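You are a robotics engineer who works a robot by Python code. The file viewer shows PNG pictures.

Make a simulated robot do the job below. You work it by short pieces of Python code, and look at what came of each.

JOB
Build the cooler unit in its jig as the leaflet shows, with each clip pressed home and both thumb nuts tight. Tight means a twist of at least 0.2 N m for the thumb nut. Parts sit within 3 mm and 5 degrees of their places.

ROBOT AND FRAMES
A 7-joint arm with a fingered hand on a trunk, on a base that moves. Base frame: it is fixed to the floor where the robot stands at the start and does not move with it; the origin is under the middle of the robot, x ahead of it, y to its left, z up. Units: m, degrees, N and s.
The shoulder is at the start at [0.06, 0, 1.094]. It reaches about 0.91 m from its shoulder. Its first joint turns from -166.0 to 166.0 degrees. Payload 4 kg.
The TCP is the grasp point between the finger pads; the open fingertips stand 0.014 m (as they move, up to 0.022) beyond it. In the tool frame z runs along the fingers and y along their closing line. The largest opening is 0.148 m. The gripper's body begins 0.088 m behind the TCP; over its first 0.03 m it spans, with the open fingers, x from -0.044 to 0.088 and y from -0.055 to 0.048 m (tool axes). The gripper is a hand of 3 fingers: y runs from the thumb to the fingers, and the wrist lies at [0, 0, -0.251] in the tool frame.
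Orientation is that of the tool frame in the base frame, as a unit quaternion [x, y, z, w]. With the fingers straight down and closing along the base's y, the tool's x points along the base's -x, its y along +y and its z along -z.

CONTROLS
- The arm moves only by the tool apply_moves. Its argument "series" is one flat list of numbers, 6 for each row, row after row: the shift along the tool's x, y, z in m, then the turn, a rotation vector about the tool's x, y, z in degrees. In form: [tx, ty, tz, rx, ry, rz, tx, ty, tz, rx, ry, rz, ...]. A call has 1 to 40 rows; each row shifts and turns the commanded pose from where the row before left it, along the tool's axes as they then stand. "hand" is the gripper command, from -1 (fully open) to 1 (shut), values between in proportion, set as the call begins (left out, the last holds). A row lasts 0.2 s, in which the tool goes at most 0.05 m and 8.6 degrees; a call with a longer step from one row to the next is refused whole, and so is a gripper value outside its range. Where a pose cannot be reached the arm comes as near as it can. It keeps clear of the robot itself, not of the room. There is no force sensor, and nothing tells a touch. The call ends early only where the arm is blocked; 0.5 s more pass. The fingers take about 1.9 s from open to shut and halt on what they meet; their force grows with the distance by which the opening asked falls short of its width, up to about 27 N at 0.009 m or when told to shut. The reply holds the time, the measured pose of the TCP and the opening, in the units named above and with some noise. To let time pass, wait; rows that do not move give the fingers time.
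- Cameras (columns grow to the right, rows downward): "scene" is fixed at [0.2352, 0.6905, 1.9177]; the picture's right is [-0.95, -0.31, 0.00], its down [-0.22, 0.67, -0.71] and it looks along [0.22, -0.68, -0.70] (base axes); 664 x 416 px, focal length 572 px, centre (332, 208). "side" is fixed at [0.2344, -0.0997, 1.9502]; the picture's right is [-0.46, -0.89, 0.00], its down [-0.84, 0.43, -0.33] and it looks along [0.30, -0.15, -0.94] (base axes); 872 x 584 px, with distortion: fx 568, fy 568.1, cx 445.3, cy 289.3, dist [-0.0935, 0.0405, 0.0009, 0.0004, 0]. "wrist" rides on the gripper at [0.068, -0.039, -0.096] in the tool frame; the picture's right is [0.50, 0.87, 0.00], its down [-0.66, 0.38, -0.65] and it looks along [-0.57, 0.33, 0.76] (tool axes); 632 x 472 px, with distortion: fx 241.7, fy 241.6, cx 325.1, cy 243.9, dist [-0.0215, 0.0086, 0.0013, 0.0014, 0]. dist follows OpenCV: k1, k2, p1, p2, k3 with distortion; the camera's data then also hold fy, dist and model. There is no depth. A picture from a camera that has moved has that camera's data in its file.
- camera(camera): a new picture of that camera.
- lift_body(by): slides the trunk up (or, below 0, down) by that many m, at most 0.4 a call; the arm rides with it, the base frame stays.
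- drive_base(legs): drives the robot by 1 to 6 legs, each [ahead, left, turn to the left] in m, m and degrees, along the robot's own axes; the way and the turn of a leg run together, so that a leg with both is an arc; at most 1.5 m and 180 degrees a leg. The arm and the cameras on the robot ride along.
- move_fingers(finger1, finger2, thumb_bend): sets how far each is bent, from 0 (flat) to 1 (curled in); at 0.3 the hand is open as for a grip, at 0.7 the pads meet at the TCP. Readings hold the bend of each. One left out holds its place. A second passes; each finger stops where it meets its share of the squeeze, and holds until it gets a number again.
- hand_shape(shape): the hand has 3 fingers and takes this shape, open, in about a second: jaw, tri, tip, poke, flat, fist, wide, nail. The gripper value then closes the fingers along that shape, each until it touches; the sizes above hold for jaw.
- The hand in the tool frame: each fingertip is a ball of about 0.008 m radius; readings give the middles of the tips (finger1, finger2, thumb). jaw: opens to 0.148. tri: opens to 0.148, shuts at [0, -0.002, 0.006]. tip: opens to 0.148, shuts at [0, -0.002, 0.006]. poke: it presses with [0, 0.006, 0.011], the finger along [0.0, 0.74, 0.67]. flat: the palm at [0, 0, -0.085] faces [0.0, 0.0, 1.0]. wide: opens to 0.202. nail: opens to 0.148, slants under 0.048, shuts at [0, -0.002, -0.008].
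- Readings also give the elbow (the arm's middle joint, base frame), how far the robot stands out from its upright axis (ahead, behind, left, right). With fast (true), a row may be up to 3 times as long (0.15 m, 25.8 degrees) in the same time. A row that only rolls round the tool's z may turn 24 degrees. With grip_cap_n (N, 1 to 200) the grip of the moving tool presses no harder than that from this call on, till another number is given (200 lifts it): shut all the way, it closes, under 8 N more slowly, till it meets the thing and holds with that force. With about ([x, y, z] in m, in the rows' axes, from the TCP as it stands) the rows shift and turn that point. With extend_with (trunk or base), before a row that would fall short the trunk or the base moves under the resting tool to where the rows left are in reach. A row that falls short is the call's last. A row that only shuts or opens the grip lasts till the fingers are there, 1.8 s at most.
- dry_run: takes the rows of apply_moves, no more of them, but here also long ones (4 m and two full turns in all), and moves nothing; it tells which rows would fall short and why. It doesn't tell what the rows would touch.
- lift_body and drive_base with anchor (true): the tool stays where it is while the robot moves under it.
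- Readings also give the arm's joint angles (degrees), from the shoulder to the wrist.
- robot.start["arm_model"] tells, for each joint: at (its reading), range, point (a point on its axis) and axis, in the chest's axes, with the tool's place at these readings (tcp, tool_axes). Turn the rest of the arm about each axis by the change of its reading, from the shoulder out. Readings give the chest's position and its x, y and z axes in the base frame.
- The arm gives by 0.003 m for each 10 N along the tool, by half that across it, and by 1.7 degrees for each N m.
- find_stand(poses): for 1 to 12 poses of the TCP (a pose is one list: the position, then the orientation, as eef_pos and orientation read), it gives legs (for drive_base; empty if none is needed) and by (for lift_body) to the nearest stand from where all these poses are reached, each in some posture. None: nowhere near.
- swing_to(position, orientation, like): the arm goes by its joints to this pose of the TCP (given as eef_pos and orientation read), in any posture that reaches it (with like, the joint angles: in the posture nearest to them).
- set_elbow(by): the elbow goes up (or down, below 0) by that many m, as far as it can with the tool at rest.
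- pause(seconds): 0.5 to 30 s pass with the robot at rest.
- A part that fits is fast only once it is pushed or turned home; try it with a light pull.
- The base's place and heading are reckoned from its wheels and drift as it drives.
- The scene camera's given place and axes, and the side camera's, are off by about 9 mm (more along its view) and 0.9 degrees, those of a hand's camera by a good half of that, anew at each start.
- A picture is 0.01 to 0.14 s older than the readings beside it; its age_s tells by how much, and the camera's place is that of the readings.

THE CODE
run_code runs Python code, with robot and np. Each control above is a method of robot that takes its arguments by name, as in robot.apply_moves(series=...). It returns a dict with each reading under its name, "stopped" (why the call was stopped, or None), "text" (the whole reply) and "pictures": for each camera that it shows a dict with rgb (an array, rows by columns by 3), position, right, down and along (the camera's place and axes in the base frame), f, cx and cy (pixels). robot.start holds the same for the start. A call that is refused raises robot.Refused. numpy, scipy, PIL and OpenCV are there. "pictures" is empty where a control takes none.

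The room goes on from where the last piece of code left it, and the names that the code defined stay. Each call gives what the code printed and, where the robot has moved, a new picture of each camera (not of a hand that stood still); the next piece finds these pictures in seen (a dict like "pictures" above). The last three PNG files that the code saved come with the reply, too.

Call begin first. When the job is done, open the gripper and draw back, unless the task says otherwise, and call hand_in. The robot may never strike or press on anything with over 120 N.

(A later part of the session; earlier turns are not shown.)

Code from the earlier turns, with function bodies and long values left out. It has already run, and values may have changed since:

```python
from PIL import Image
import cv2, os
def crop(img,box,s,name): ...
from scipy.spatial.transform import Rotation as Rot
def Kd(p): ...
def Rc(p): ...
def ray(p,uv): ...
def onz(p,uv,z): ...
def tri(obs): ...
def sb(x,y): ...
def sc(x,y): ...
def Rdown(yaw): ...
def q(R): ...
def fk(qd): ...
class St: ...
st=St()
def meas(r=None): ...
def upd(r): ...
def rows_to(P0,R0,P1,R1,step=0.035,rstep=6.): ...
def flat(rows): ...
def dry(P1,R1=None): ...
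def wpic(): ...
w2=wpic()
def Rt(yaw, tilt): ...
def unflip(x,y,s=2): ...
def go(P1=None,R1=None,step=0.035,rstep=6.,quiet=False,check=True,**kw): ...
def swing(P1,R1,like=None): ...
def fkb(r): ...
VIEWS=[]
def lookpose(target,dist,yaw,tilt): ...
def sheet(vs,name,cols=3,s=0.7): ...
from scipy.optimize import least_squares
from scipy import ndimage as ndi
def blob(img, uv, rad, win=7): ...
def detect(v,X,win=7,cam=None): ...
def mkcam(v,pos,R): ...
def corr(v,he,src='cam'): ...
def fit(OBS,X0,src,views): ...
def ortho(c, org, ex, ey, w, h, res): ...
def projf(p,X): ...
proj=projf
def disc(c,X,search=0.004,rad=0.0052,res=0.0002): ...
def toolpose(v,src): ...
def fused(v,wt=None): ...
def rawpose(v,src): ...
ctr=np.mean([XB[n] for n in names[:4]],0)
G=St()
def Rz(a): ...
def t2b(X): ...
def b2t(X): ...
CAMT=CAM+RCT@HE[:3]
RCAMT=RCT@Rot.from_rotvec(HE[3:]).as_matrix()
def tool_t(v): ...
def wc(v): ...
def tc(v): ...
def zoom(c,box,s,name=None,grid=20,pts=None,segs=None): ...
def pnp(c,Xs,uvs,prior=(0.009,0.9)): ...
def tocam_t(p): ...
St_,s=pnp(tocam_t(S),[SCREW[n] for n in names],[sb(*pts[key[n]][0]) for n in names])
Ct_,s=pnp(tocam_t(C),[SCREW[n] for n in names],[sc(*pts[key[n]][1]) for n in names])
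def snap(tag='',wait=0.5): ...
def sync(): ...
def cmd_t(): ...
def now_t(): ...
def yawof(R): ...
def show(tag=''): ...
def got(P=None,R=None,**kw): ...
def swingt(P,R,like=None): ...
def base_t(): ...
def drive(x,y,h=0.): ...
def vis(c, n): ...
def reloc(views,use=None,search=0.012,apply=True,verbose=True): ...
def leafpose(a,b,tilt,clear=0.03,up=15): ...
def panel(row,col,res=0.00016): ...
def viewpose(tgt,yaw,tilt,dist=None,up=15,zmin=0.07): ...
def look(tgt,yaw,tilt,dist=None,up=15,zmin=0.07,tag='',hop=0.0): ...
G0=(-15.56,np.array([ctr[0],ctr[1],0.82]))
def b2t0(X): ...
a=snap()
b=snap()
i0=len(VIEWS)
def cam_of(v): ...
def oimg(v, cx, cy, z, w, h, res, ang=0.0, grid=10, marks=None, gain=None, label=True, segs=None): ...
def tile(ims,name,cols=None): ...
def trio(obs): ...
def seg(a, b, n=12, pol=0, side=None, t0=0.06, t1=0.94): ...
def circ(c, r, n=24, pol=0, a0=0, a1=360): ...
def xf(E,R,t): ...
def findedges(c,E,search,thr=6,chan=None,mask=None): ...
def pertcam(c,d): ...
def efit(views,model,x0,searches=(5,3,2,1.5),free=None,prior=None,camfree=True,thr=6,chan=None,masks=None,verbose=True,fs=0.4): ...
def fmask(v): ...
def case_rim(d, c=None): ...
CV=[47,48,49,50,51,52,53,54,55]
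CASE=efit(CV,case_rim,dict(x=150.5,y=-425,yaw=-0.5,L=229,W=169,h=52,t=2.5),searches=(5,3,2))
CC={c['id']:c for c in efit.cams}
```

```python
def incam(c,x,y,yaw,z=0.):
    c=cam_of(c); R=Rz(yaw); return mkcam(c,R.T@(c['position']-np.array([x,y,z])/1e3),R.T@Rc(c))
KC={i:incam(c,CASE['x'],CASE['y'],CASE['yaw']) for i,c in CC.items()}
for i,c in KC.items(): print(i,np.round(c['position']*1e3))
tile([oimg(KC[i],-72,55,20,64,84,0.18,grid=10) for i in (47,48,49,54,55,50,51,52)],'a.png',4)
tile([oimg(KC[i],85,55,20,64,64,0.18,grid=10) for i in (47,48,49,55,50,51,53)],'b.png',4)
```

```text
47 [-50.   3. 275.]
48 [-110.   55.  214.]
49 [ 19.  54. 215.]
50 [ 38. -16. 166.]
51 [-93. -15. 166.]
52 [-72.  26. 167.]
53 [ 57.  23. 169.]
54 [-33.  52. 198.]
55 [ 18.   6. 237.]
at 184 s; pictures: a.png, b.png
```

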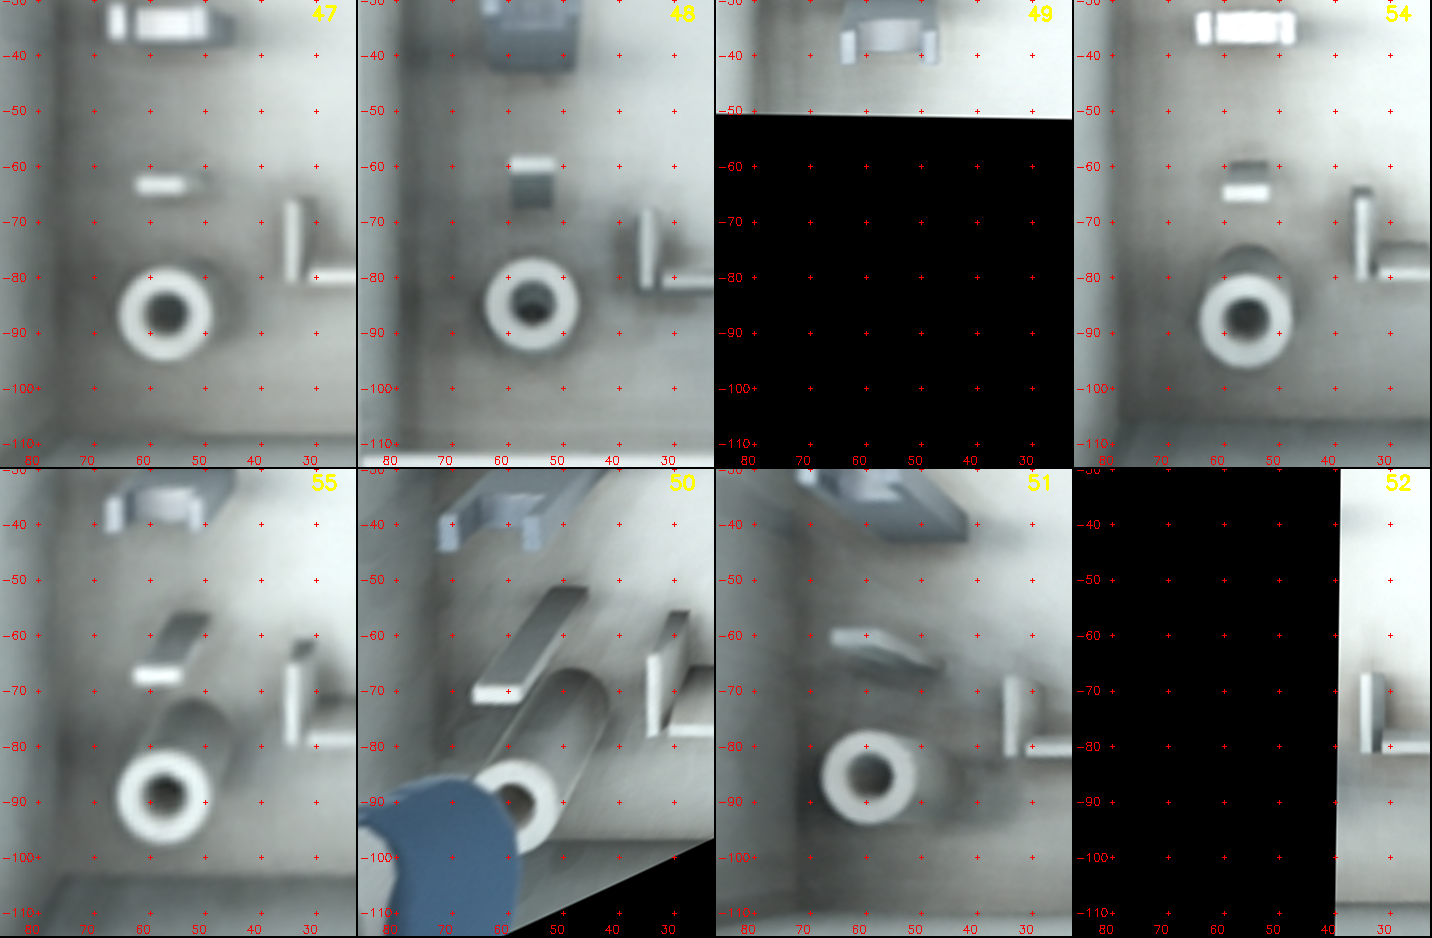

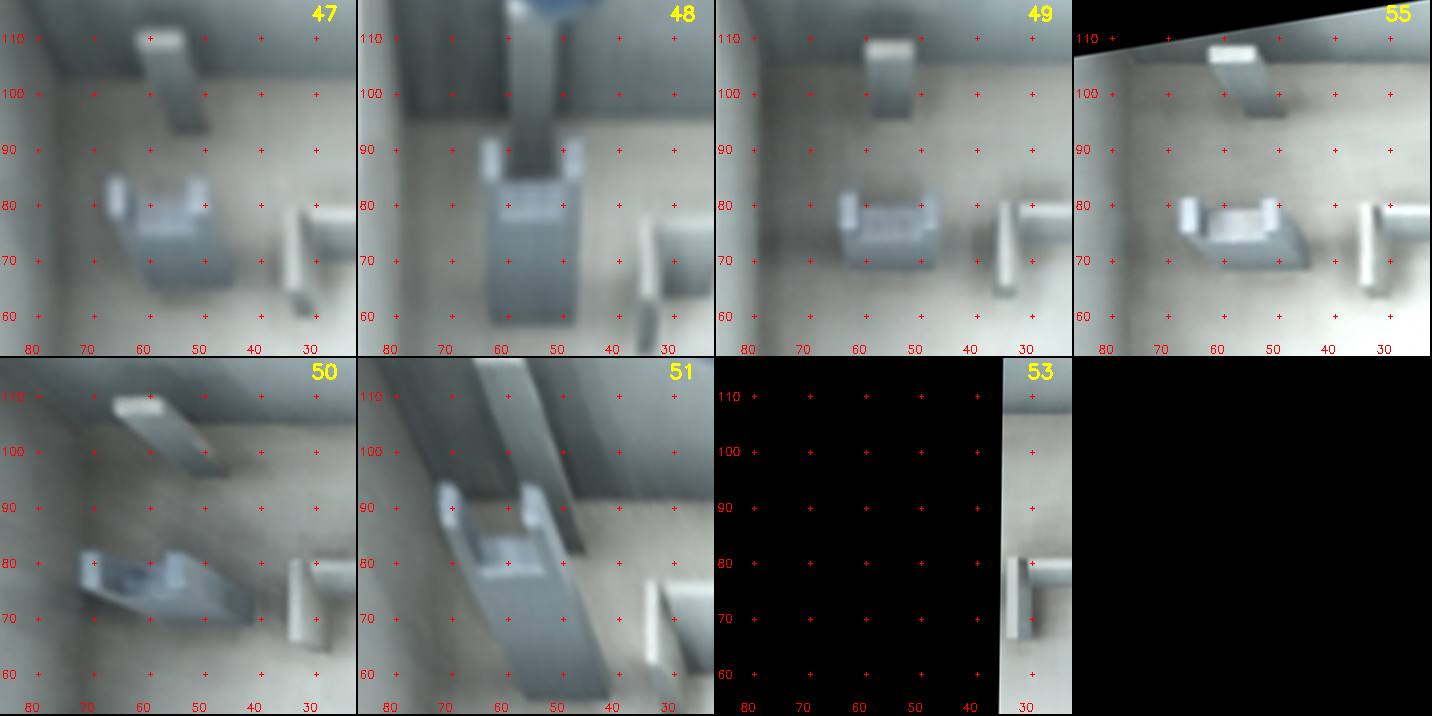

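```python
def T_(obs): 
    X,e=trio([(KC[v],x,y,z) for v,x,y,z in obs]); return X,np.abs(e).max()
print('socket',T_([(47,-86.7,57.2,20),(48,-85,55.3,20),(54,-87.7,55.7,20),(55,-88.7,57.6,20),(51,-85.5,59.2,20)]))
print('stop1',T_([(47,-63.3,58,20),(48,-59.8,55.4,20),(54,-64.8,55.8,20),(55,-67.2,58.8,20),(50,-70.6,62,20),(51,-60.3,62,20)]))
print('stop2',T_([(47,110,57.8,20),(49,108.1,55.2,20),(55,107.3,58.3,20),(50,108.4,62,20)]))
print('clip2 outer prong',T_([(47,81.5,65.8,20),(48,88.3,63,20),(49,78.9,62.7,20),(55,78.2,66.2,20),(50,79,70.6,20),(51,90.5,70.5,20)]))
print('clip2 inner prong',T_([(47,81.7,51.4,20),(48,88.3,48,20),(49,79,47.8,20),(55,78.2,51.4,20),(50,79,55.4,20),(51,90.5,55.5,20)]))
print('clip1 outer prong',T_([(47,-34,65.8,20),(49,-38.3,63,20),(54,-35.3,63.5,20),(55,-38.3,66.4,20),(50,-41.5,70.7,20)]))
print('clip1 inner prong',T_([(49,-38.3,48,20),(54,-35.3,48.4,20),(55,-38.3,51.6,20),(50,-41.5,55.5,20)]))
print('clip2 foot',T_([(47,65,45,20),(48,58.5,47.5,20),(49,68.5,47.2,20),(55,68.6,44.4,20),(50,69,41.5,20),(51,55.5,41.6,20)]))
def vimg(c,org,ex,w,h,res,grid=5,gain=None):
    # vertical plane through org (mm); columns along ex, rows down
    c=cam_of(c); ex=np.array(ex,float)
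    im=ortho(c,np.array(org)/1e3,ex,[0,0,-1],w/1e3,h/1e3,res/1e3)
    if gain is not None:
        lo,hi=gain; im=(np.clip((im.astype(float)-lo)/(hi-lo),0,1)*255).astype(np.uint8)
    im=np.ascontiguousarray(im);H,Wd=im.shape[:2]
    s0=np.array(org)@np.abs(ex) if np.abs(ex).max()>0.9999 else 0; sg=ex.sum() if np.abs(ex).max()>0.9999 else 1
    ss=np.arange(np.ceil((s0-w/2)/grid),np.floor((s0+w/2)/grid)+1)*grid; zs=np.arange(np.ceil((org[2]-h/2)/grid),np.floor((org[2]+h/2)/grid)+1)*grid
    col=lambda s:(sg*(s-s0)+w/2)/res-.5; row=lambda z:(org[2]-z+h/2)/res-.5
    for s in ss:
        for z in zs:
            a,b=int(round(col(s))),int(round(row(z))); cv2.line(im,(a-2,b),(a+2,b),(255,0,0),1);cv2.line(im,(a,b-2),(a,b+2),(255,0,0),1)
    for z in zs: cv2.putText(im,'%g'%z,(1,int(row(z))+4),0,0.38,(255,0,0),1)
    for s in ss: cv2.putText(im,'%g'%s,(int(col(s))-12,H-3),0,0.38,(255,0,0),1)
    cv2.putText(im,str(c.get('id','')),(Wd-45,20),0,0.65,(255,255,0),2)
    return im
tile([vimg(KC[i],(x,55,22),(0,-1,0),36,50,0.11) for i,x in ((48,72),(51,72),(50,-32),(49,-32))],'a.png')
tile([oimg(KC[i],x,y,18,44,44,0.15,grid=10) for i,x,y in ((47,-75,28),(52,-75,28),(54,-75,28),(48,-75,28),(53,75,28),(55,75,28),(49,75,28),(50,75,28),(47,-75,-70),(52,-75,-70),(54,-75,-70),(55,-75,-70),(47,75,-70),(53,75,-70),(55,75,-70),(49,75,-70))],'b.png',4)
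tile([vimg(KC[i],(-112,-45,30),(0,1,0),90,60,0.15,grid=10) for i in (54,55)],'c.png')
```

```text
socket (array([-85.7,  55.7,  26.6]), np.float64(0.5))
stop1 (array([-62.7,  55.8,  31.3]), np.float64(1.1))
stop2 (array([102.1,  55.2,  32.7]), np.float64(0.1))
clip2 outer prong (array([74.8, 62.6, 33.1]), np.float64(1.0))
clip2 inner prong (array([74.8, 48.8, 33.1]), np.float64(1.3))
clip1 outer prong (array([-34.8,  62.7,  32.9]), np.float64(0.7))
clip1 inner prong (array([-34.7,  48.8,  33.1]), np.float64(0.8))
clip2 foot (array([72.2, 47.3,  4.3]), np.float64(1.1))
at 184 s; pictures: a.png, b.png, c.png
```

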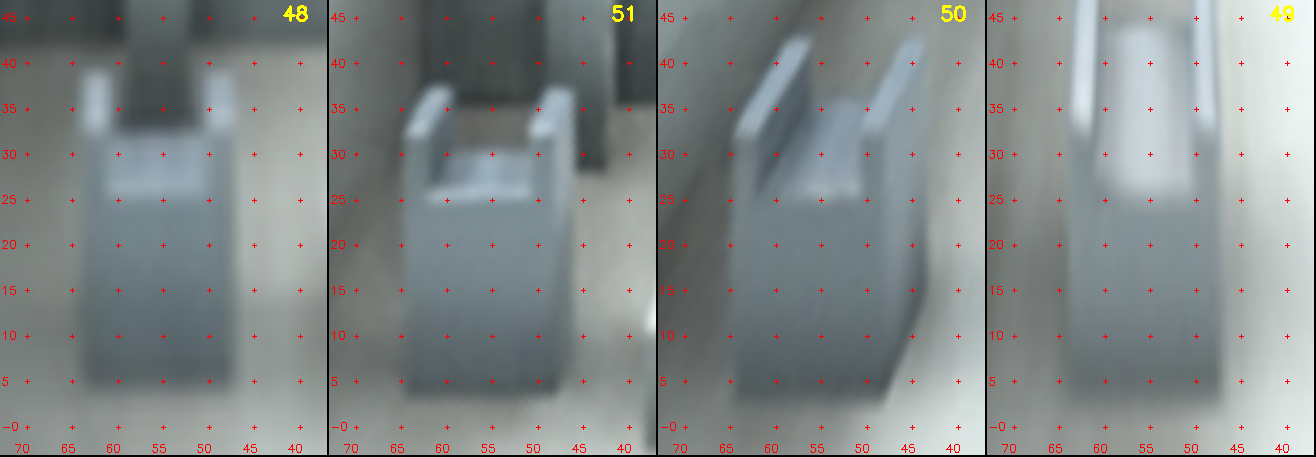

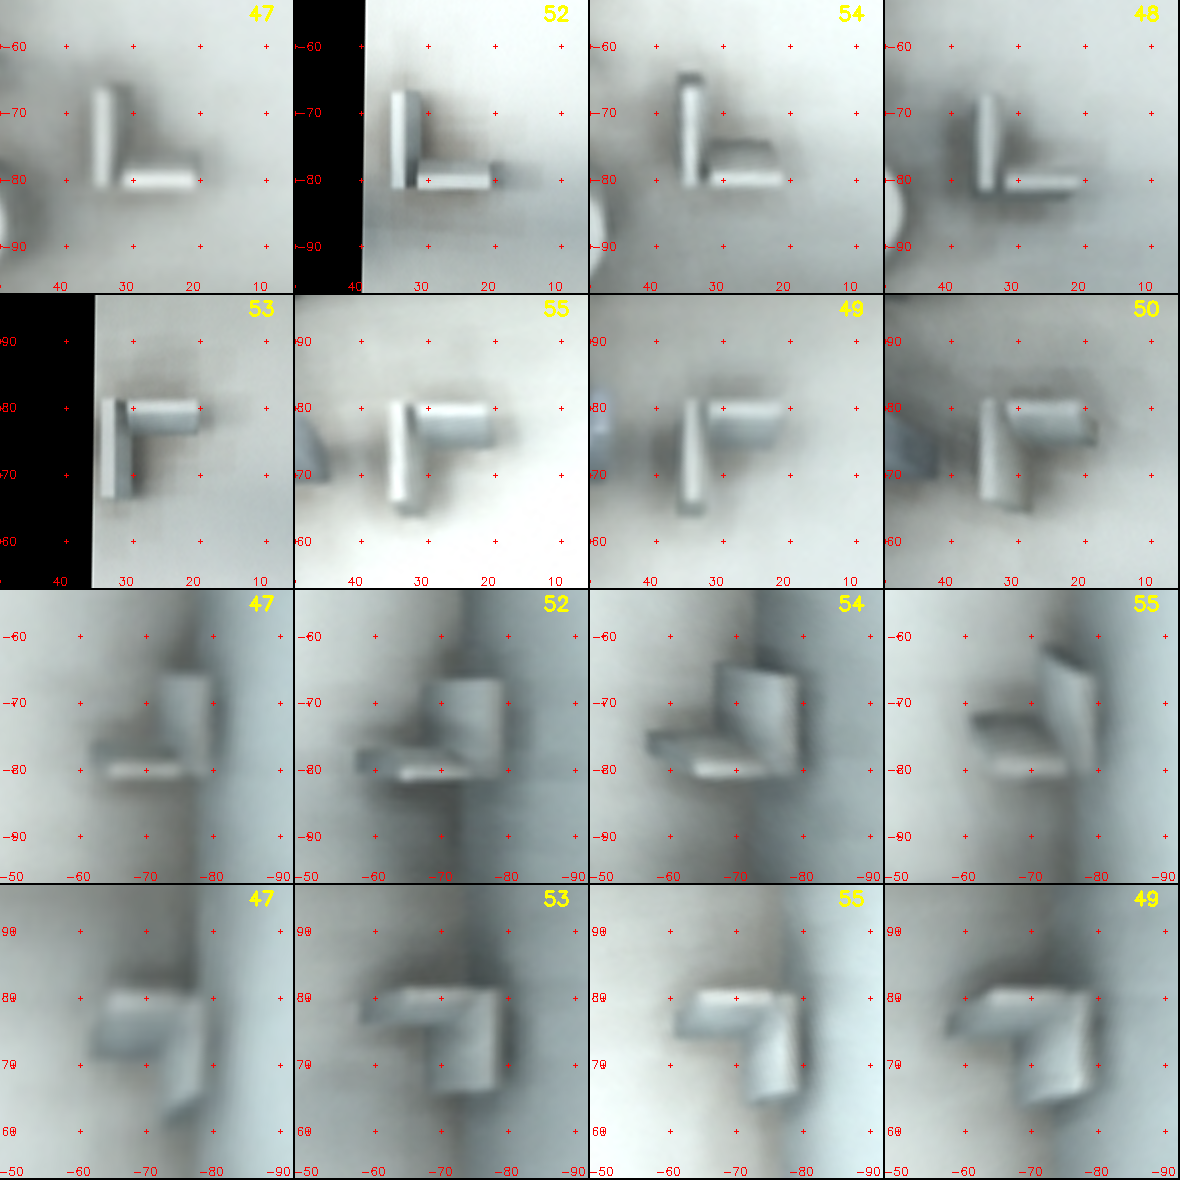

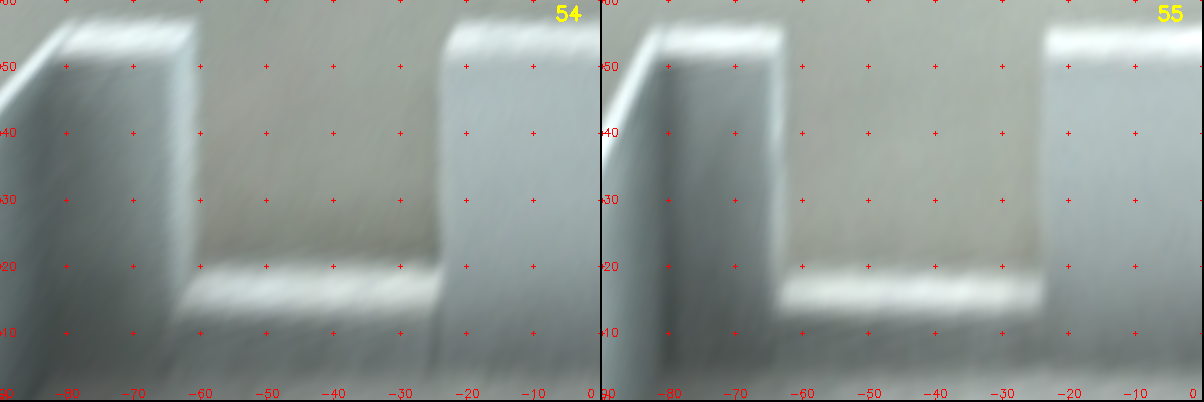

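```python
got([0.1,-0.35,0.3],Rt(-120,0))
print(St_['position'],St_['along'])
al=Rc(St_)[:,2]; 
zt=np.array([0,1.,0]); zt-=al*(zt@al); zt/=np.linalg.norm(zt); xt=al; yt=np.cross(zt,xt)
RH=np.c_[xt,yt,zt]; PH=St_['position']+0.33*al+0.04*zt
print(PH,RH)
print(robot.find_stand(poses=[[float(x) for x in t2b(PH)]+q(Rz(G.yaw)@RH)])['text'])
got([-0.02,-0.25,0.45],Rt(-30,20))
swingt(PH,RH)
def spic(name='side'):
    p=robot.camera(camera=name)['pictures'][name]; c=dict(St_ if name=='side' else Ct_); c['rgb']=p['rgb']; c['id']=name; return c
def intool(c):
    p,R=now_t(); return mkcam(c,R.T@(c['position']-p),R.T@Rc(c))
upd(robot.hand_shape(shape='jaw'))
```

```text
t 187.1 pos [  98.9 -352.9  298.8] err [-1.1 -2.9 -1.2] rot [0.   0.05 0.07] w 0.1984 q [3.9, 16.7, -4.1, 95.4, 1.2, 68.0, 21.6] chest 1.1457
[-0.2375 -0.0201  1.1331] [ 0.3258 -0.0682 -0.943 ]
[-0.1291 -0.0027  0.8193] [[ 0.3258 -0.9452  0.0223]
 [-0.0682 -0.      0.9977]
 [-0.943  -0.3266 -0.0645]]
legs: [[0.075, 0.0, 0.0]]
by: 0.0
 t 190.8 pos [ -21.1 -251.9  449. ] err [-1.1 -1.9 -1. ] rot [-0.15 -0.15  0.12] w 0.1984 q [-6.6, -20.7, 2.9, 111.2, -2.5, 69.6, -50.3] chest 1.1429
swing t 193.6 pos [-130.2   -3.2  818.2] err [-1.1 -0.4 -1.1] rot [-0.09  0.19 -0.06] w 0.1984 q [-96.9, -30.6, -37.5, 79.5, 29.4, 51.7, -149.5] chest 1.1425
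at 195 s; pictures: scene, wrist, side
```

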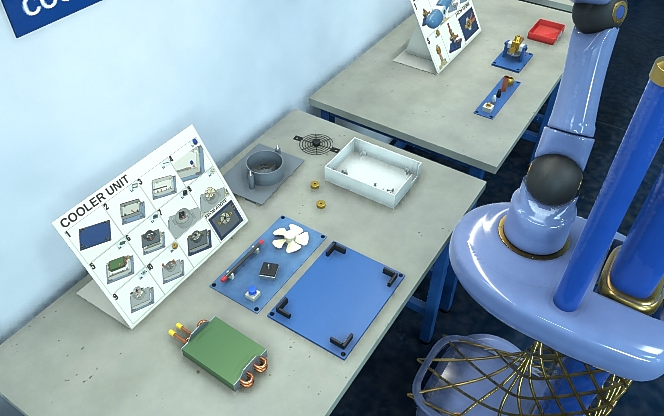

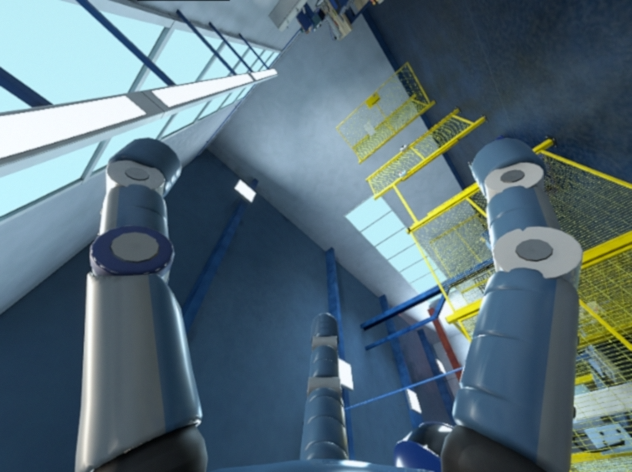

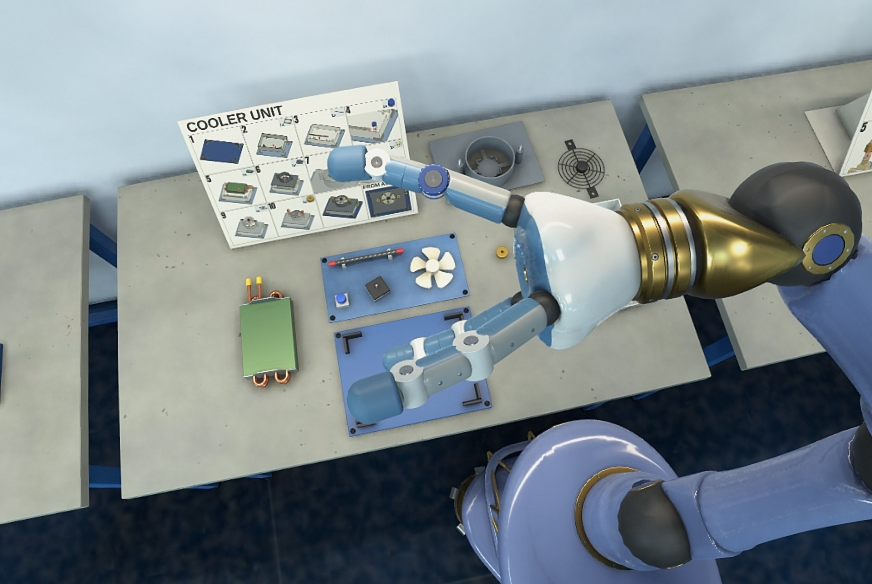

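```python
def hand(val,n=1,**kw):
    r=upd(robot.apply_moves(series=[0.]*6*n,hand=float(val),**kw)); return r
def yz(c,res=0.4):
    c=intool(c)
    im=np.ascontiguousarray(ortho(c,[0,0,-0.04],[0,1,0],[0,0,1],0.18,0.13,res/1e3))
    for y in range(-80,81,10):
        for z in range(-100,21,10):
            a,b=int((y+90)/res),int((z+105)/res); im[b,max(a-1,0):a+2]=(255,0,0); im[b-1:b+2,a]=(255,0,0)
    a,b=int(90/res),int(105/res); cv2.circle(im,(a,b),4,(255,255,0),1)
    return im
HP={}
ims=[]
for sh in ('jaw','tip','nail'):
    upd(robot.hand_shape(shape=sh))
    for val in (0.0,0.5,0.8,1.0):
        hand(val); upd(robot.pause(seconds=0.5)); c=spic(); w=wpic()
        HP[(sh,val)]=(intool(c),w,st.r['fingertips'],st.r['grip_width'],st.r['bend'])
        im=yz(c,0.5); cv2.putText(im,f'{sh} {val}',(5,18),0,0.6,(255,255,0),2); ims.append(im)
        print(sh,val,st.r['grip_width'],st.r['bend'],st.r['fingertips'])
tile(ims,'a.png',4)
tile([cv2.resize(HP[(sh,val)][1]['rgb'],None,fx=0.55,fy=0.55,interpolation=cv2.INTER_AREA) for sh in ('jaw','tip','nail') for val in (0.0,0.5,0.8,1.0)],'b.png',4)
ims=[]
for sh in ('poke','fist','flat','tri'):
    upd(robot.hand_shape(shape=sh)); upd(robot.pause(seconds=0.7))
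    if sh=='tri': hand(0.8)
    c=spic(); w=wpic(); HP[(sh,0)]=(intool(c),w,st.r['fingertips'],st.r['grip_width'],st.r['bend'])
    im=yz(c,0.5); cv2.putText(im,f'{sh}',(5,18),0,0.6,(255,255,0),2); ims.append(im); print(sh,st.r['grip_width'],st.r['bend'],st.r['fingertips'])
tile(ims+[cv2.resize(HP[(sh,0)][1]['rgb'],None,fx=0.55,fy=0.55,interpolation=cv2.INTER_AREA) for sh in ('poke','fist','flat','tri')],'c.png',4)
```

```text
jaw 0.0 0.0742 [0.5, 0.5, 0.5] [[0.0392, 0.022, 0.0062], [-0.0387, 0.0221, 0.0063], [0.0, -0.0445, 0.0065]]
jaw 0.5 0.0356 [0.6, 0.6, 0.6] [[0.0217, 0.013, 0.0062], [-0.0218, 0.0132, 0.0056], [0.0005, -0.0262, 0.0061]]
jaw 0.8 0.0148 [0.67, 0.66, 0.66] [[0.0135, 0.0063, 0.0064], [-0.0134, 0.0077, 0.0057], [0.0003, -0.0158, 0.0058]]
jaw 1.0 0.0 [0.71, 0.71, 0.7] [[0.0051, 0.0027, 0.0059], [-0.0057, 0.0029, 0.0057], [0.0001, -0.0051, 0.0053]]
tip 0.0 0.0736 [0.5, 0.5, 0.5] [[0.0395, 0.0224, 0.0063], [-0.039, 0.0218, 0.0058], [0.0005, -0.046, 0.0061]]
tip 0.5 0.0367 [0.6, 0.6, 0.6] [[0.0216, 0.0128, 0.0065], [-0.0229, 0.013, 0.0062], [-0.0002, -0.0258, 0.0059]]
tip 0.8 0.0151 [0.66, 0.66, 0.66] [[0.0134, 0.0088, 0.0062], [-0.0132, 0.0085, 0.0058], [-0.0001, -0.0159, 0.0062]]
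tip 1.0 0.0 [0.71, 0.71, 0.7] [[0.005, 0.0036, 0.0054], [-0.0054, 0.003, 0.0055], [0.0002, -0.0058, 0.0047]]
nail 0.0 0.0735 [0.5, 0.5, 0.5] [[0.0387, 0.0214, 0.006], [-0.0388, 0.0223, 0.0068], [-0.0001, -0.0451, 0.0061]]
nail 0.5 0.0373 [0.65, 0.64, 0.53] [[0.0232, 0.0134, -0.0084], [-0.0231, 0.0136, -0.0078], [0.0003, -0.0258, -0.0071]]
nail 0.8 0.0145 [0.71, 0.71, 0.59] [[0.013, 0.0081, -0.0082], [-0.0131, 0.0076, -0.0081], [0.0002, -0.0155, -0.0081]]
nail 1.0 0.0 [0.75, 0.75, 0.84] [[0.005, 0.0026, -0.0071], [-0.0046, 0.0034, -0.008], [0.0001, -0.006, -0.0095]]
poke 0.0 [0.78, 0.78, 0.89] [[0.0162, 0.0087, -0.0317], [-0.0171, 0.009, -0.0321], [0.0, -0.0003, 0.0063]]
fist 0.0 [0.85, 0.95, 1.0] [[-0.013, -0.0089, -0.0152], [0.0135, -0.0223, -0.034], [0.0, 0.0323, -0.0352]]
flat 0.1422 [0.61, 0.61, 0.77] [[0.0136, 0.012, 0.0146], [-0.0141, 0.0083, 0.0152], [0.0004, 0.0338, -0.0111]]
tri 0.0144 [0.69, 0.69, 0.66] [[0.0095, 0.0056, 0.004], [-0.0089, 0.0054, 0.004], [-0.0002, -0.0144, 0.0051]]
at 232 s; pictures: scene, wrist, side, a.png, b.png, c.png
```

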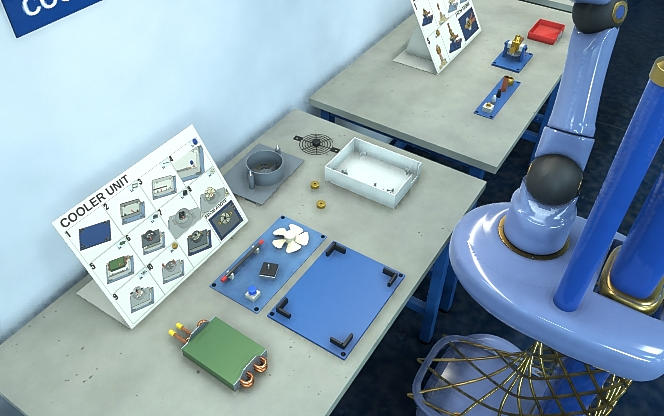

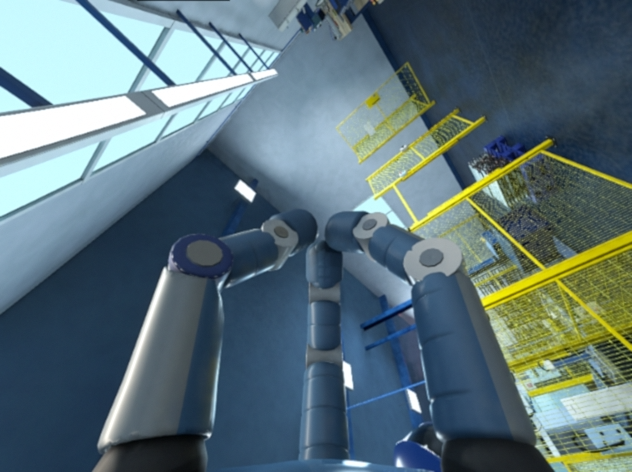

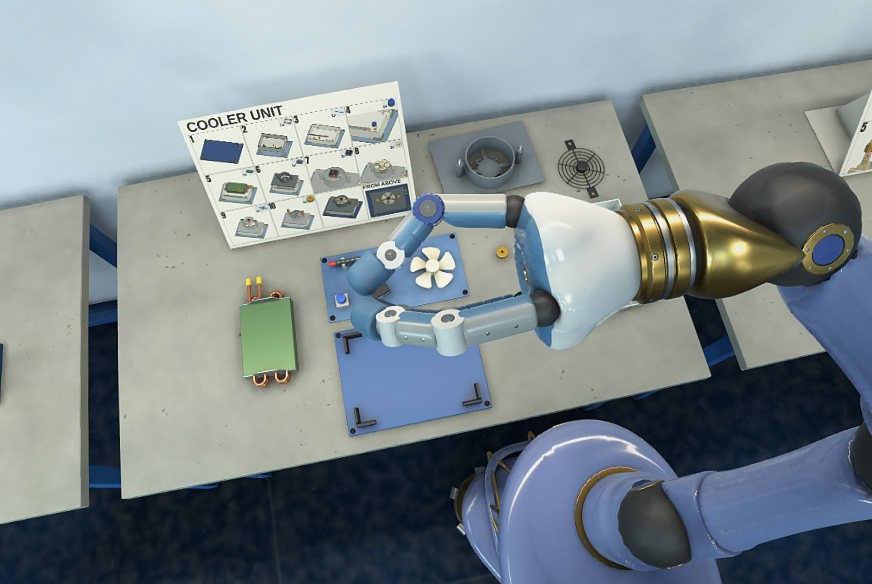

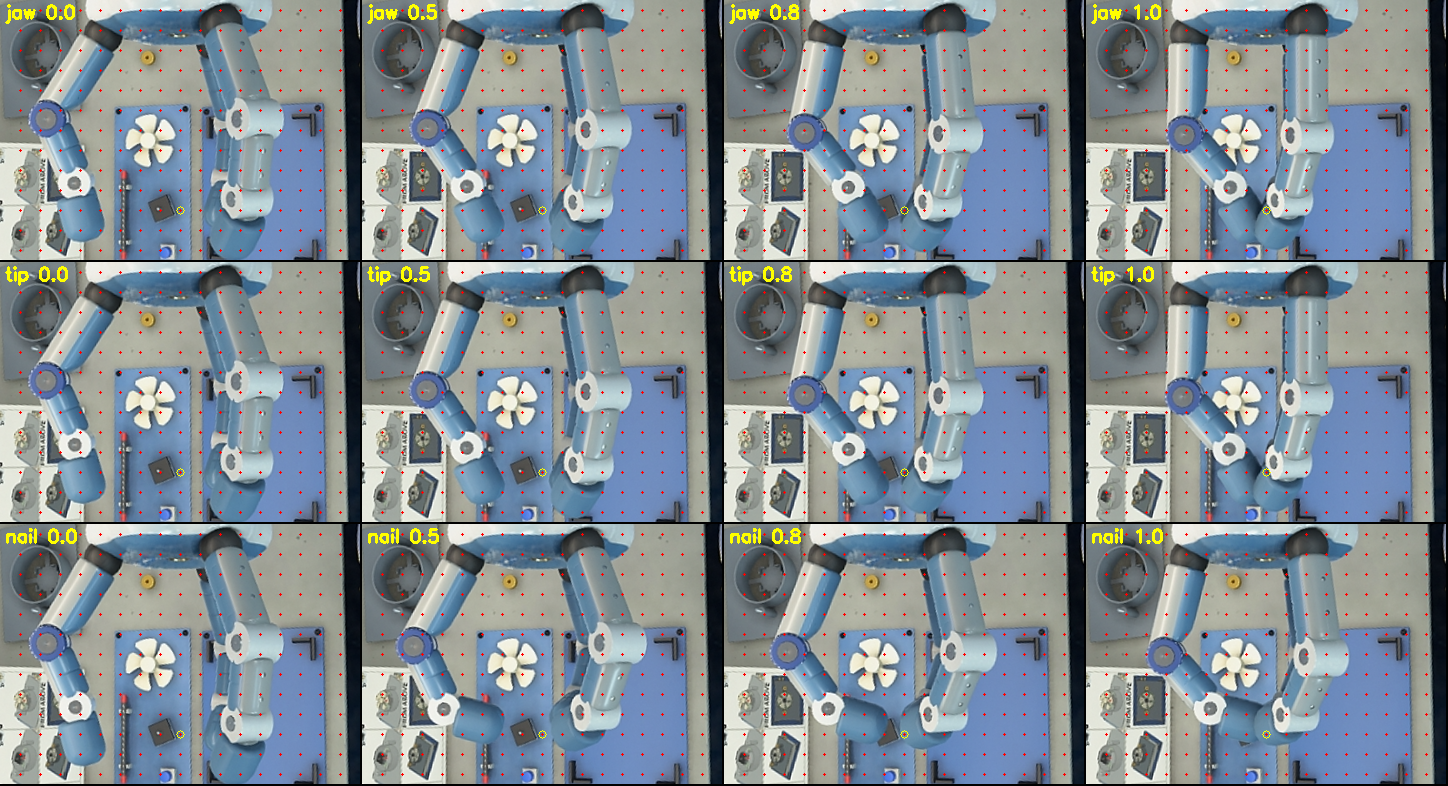

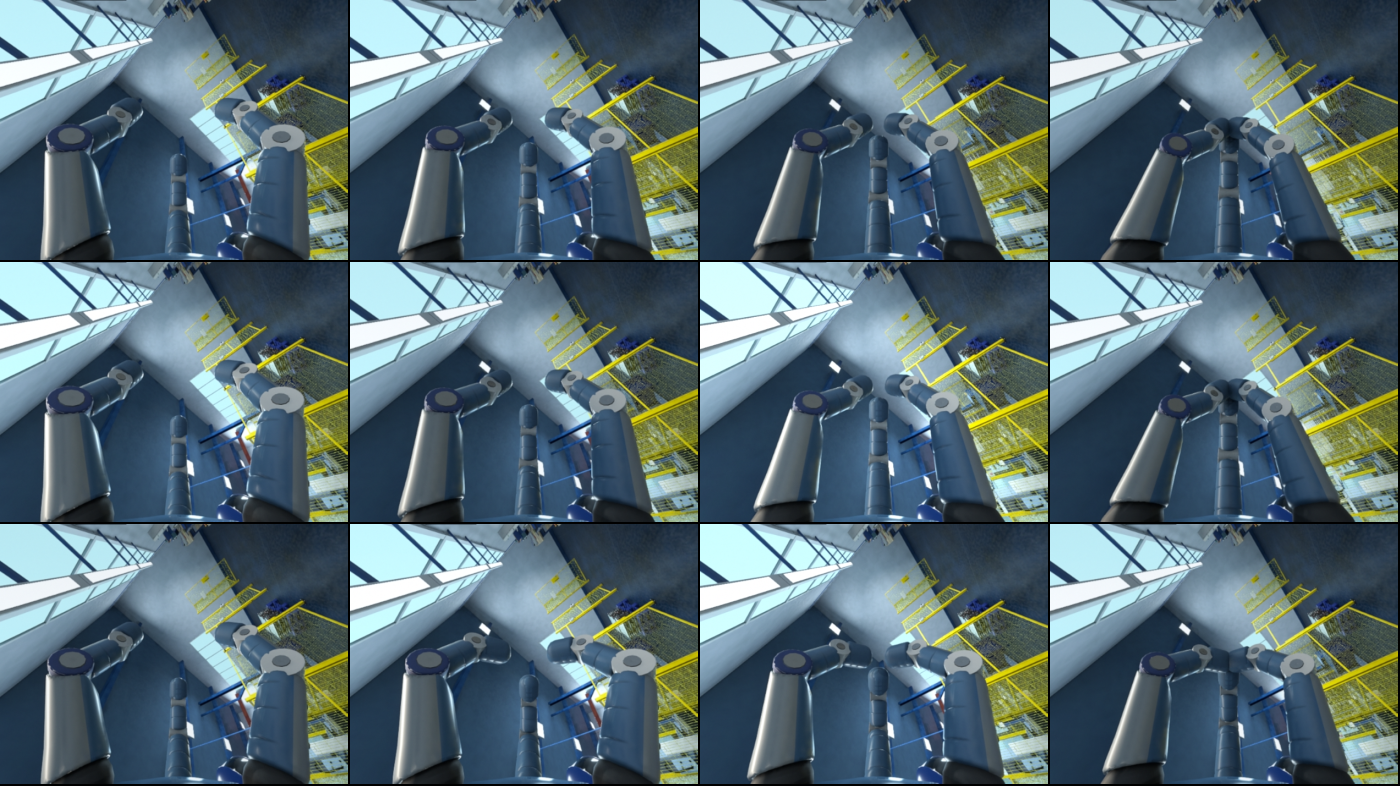

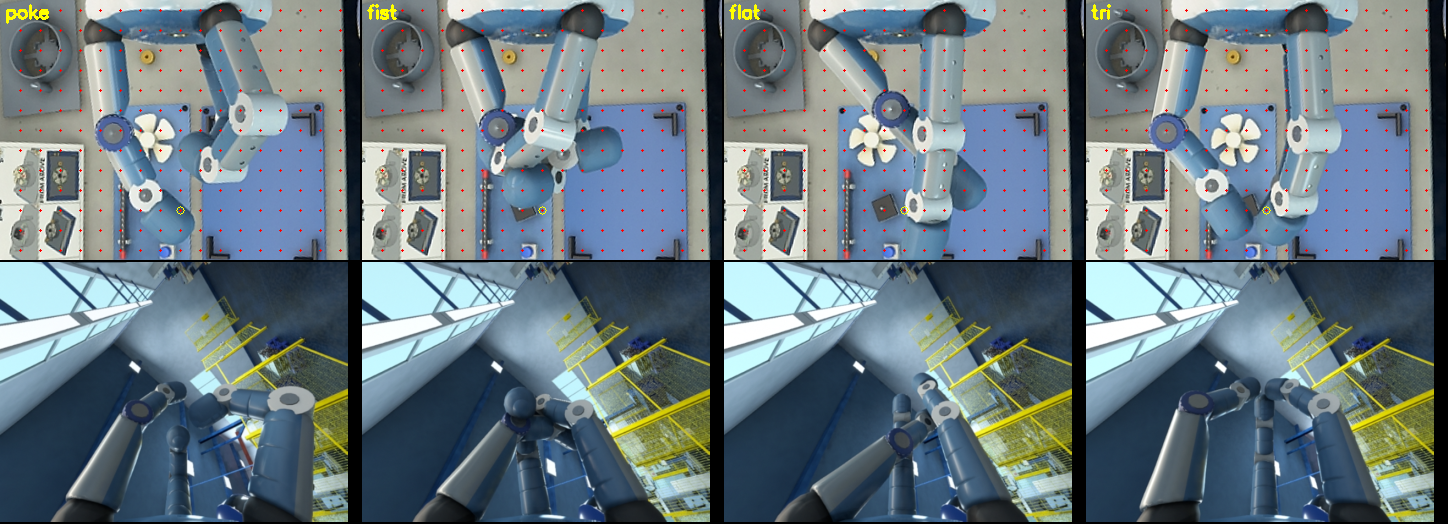

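```python
def yz(c,res=0.4,y0=-150,y1=30,z0=-105,z1=25):
    c=intool(c)
    im=np.ascontiguousarray(ortho(c,[0,(y0+y1)/2e3,(z0+z1)/2e3],[0,1,0],[0,0,1],(y1-y0)/1e3,(z1-z0)/1e3,res/1e3))
    for y in range(y0+10,y1,10):
        for z in range(z0+5,z1,10):
            a,b=int((y-y0)/res),int((z-z0)/res); im[b,max(a-1,0):a+2]=(255,0,0); im[b-1:b+2,a]=(255,0,0)
    cv2.circle(im,(int(-y0/res),int(-z0/res)),4,(255,255,0),1)
    t=np.array(st.r['fingertips'][2])*1e3; cv2.circle(im,(int((t[1]-y0)/res),int((t[2]-z0)/res)),int(8/res),(0,255,0),1)
    return im
ims=[]
def rec(tag):
    upd(robot.pause(seconds=0.5)); c=spic(); im=yz(c); cv2.putText(im,tag,(5,18),0,0.6,(255,255,0),2); ims.append(im); print(tag,st.r['shape'],st.r['grip_width'],st.r['bend'],st.r['fingertips'])
upd(robot.hand_shape(shape='wide')); rec('wide')
hand(-0.9);rec('wide -0.9')
hand(-0.7);rec('wide -0.7')
hand(-0.4);rec('wide -0.4')
for b in (0.2,0.1,0.05,0.0):
    upd(robot.move_fingers(finger1=b,finger2=b,thumb_bend=b)); rec('bend %g'%b)
upd(robot.hand_shape(shape='jaw')); hand(0.8); rec('jaw .8')
tile(ims,'a.png',3)
```

```text
wide wide 0.2018 [0.05, 0.05, 0.0] [[0.0951, 0.0556, -0.0121], [-0.0946, 0.0559, -0.0118], [-0.0001, -0.1087, -0.014]]
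wide -0.9 wide 0.1909 [0.1, 0.11, 0.06] [[0.0907, 0.0518, -0.0086], [-0.0907, 0.0525, -0.0081], [0.0003, -0.1035, -0.0092]]
wide -0.7 wide 0.1709 [0.2, 0.2, 0.16] [[0.081, 0.0468, -0.0007], [-0.0807, 0.0473, -0.0009], [-0.0005, -0.094, -0.0022]]
wide -0.4 wide 0.1414 [0.32, 0.32, 0.32] [[0.0672, 0.039, 0.0059], [-0.0681, 0.0391, 0.0059], [0.0007, -0.0792, 0.0061]]
bend 0.2 fingers 0.1475 [0.19, 0.2, 0.09] [[0.0805, 0.0473, -0.0006], [-0.0812, 0.0474, 0.0], [-0.0001, -0.0935, -0.0003]]
bend 0.1 fingers 0.166 [0.1, 0.1, 0.09] [[0.0904, 0.0521, -0.0075], [-0.0902, 0.0526, -0.0076], [-0.0002, -0.1039, -0.0067]]
bend 0.05 fingers 0.1746 [0.05, 0.04, 0.06] [[0.0944, 0.0546, -0.0116], [-0.0946, 0.0543, -0.0109], [0.0003, -0.1097, -0.0108]]
bend 0 fingers 0.1795 [0.0, 0.04, 0.02] [[0.0977, 0.0571, -0.0135], [-0.0967, 0.0548, -0.0122], [0.0009, -0.1123, -0.0133]]
jaw .8 jaw 0.0147 [0.66, 0.66, 0.66] [[0.0129, 0.0074, 0.0065], [-0.0139, 0.0071, 0.0061], [-0.0001, -0.0152, 0.0055]]
at 249 s; pictures: scene, wrist, side, a.png
```

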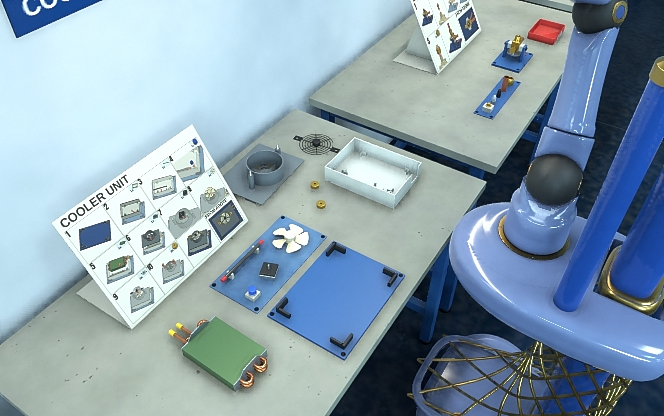

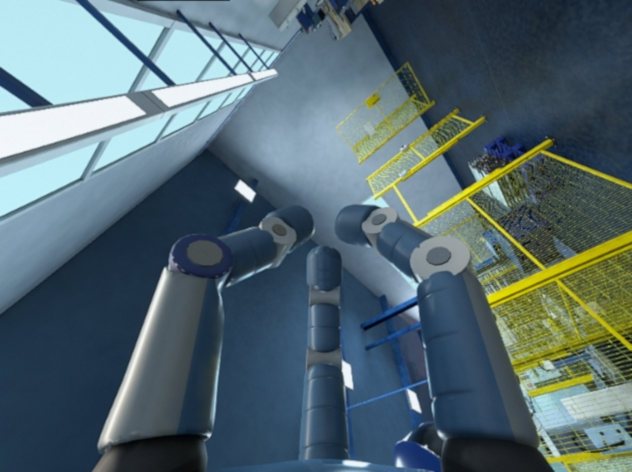

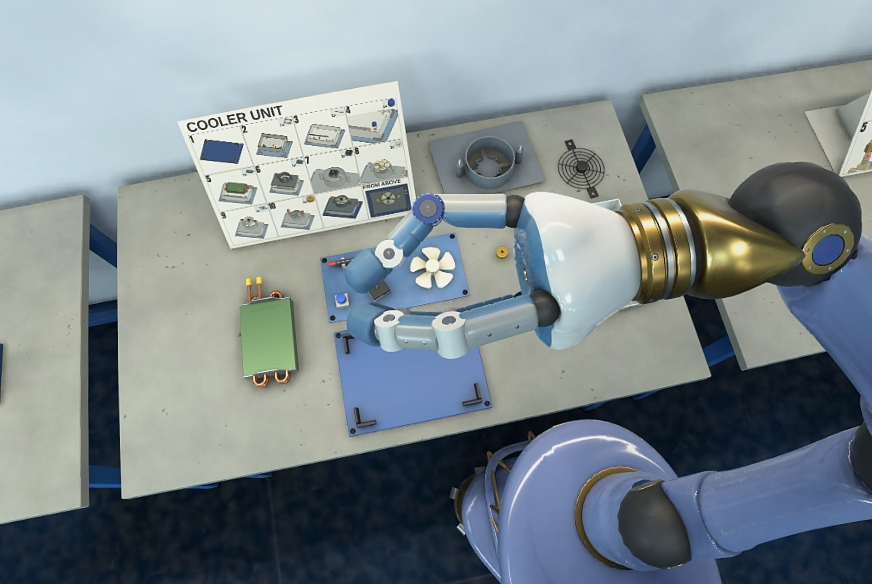

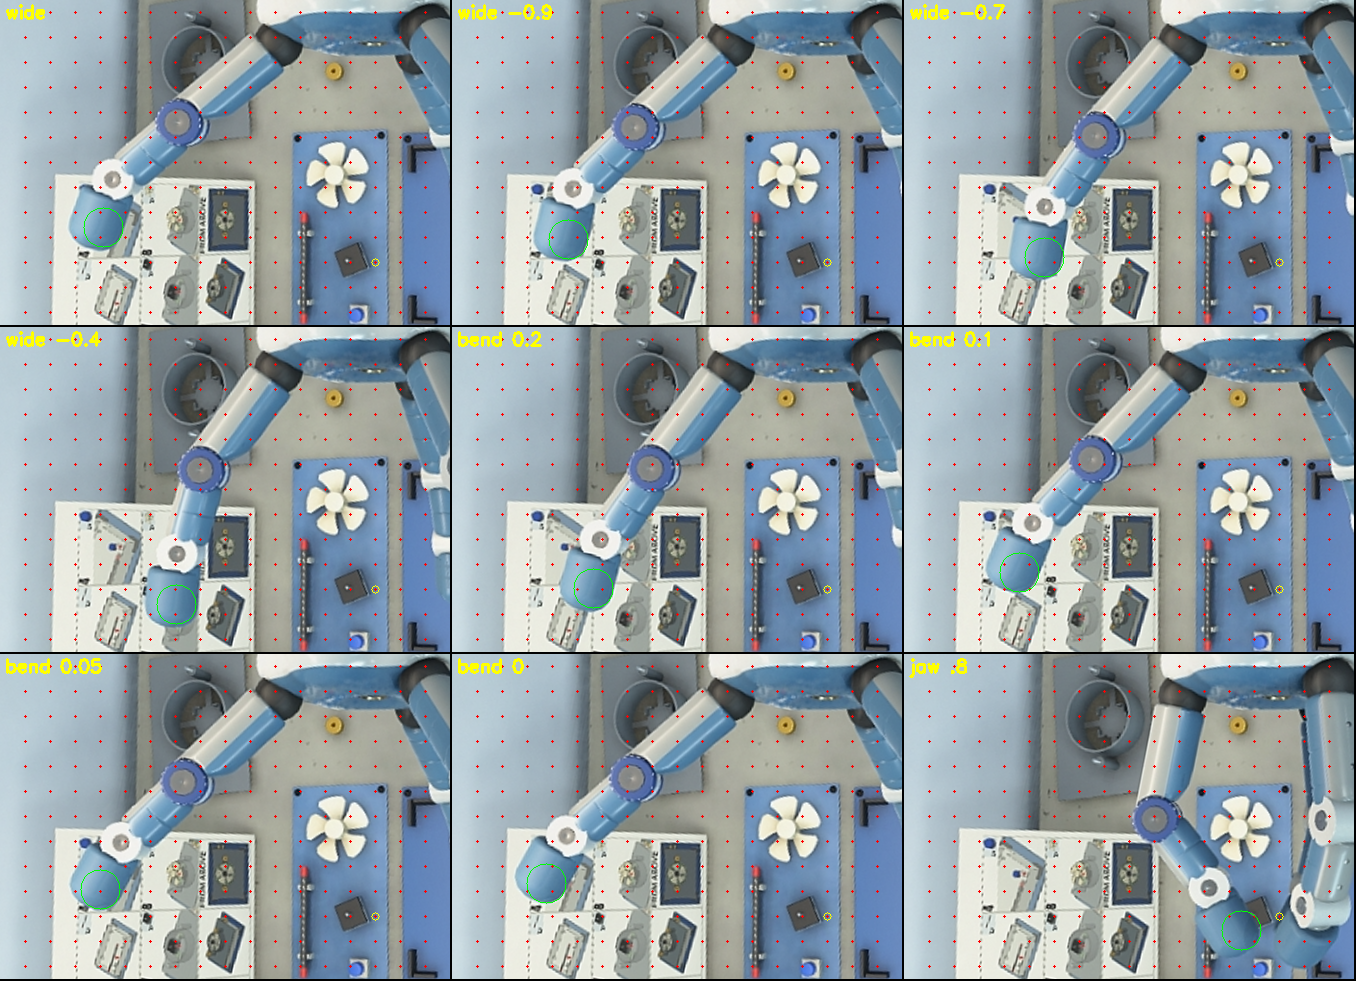

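```python
# check tip balls against the wrist picture
w=HP[('jaw',0.5)][1]; c=mkcam(w,CAMT,RCAMT); im=zoom(c,(220,170,430,330),4,grid=0)
for t in HP[('jaw',0.5)][2]:
    t=np.array(t); d=t-CAMT; d/=np.linalg.norm(d); e1=np.cross(d,[0,0,1]);e1/=np.linalg.norm(e1);e2=np.cross(d,e1)
    uv=proj(c,t+0.008*(np.cos(np.linspace(0,6.28,40))[:,None]*e1+np.sin(np.linspace(0,6.28,40))[:,None]*e2))
    cv2.polylines(im,[((uv-[220,170]+.5)*4-.5).round().astype(np.int32)],True,(0,255,0),1)
Image.fromarray(im).save('a.png')
swingt([0.0,-0.28,0.40],Rt(-60,0),like=[0,-10,0,110,0,75,-30])
tile([oimg(v,x,y,z,70,70,0.2,grid=10,gain=(0,160)) for v,x,y,z in ((41,75,110,22),(42,75,110,22),(44,75,110,22),(35,75,110,22),(43,75,-110,22),(44,75,-110,22),(44,-75,110,22),(44,-75,-110,22))],'b.png',4)
tile([oimg(v,135,272,32,150,270,0.42,grid=20) for v in (36,37,39,40)],'c.png',4)
```

```text
swing t 251.6 pos [   0.6 -280.6  399.1] err [ 0.6 -0.6 -0.9] rot [ 0.09 -0.08  0.03] w 0.0147 q [-12.4, -3.3, -9.3, 101.6, -0.5, 81.5, -26.9] chest 1.1425
at 252 s; pictures: scene, wrist, side, a.png, b.png, c.png
```

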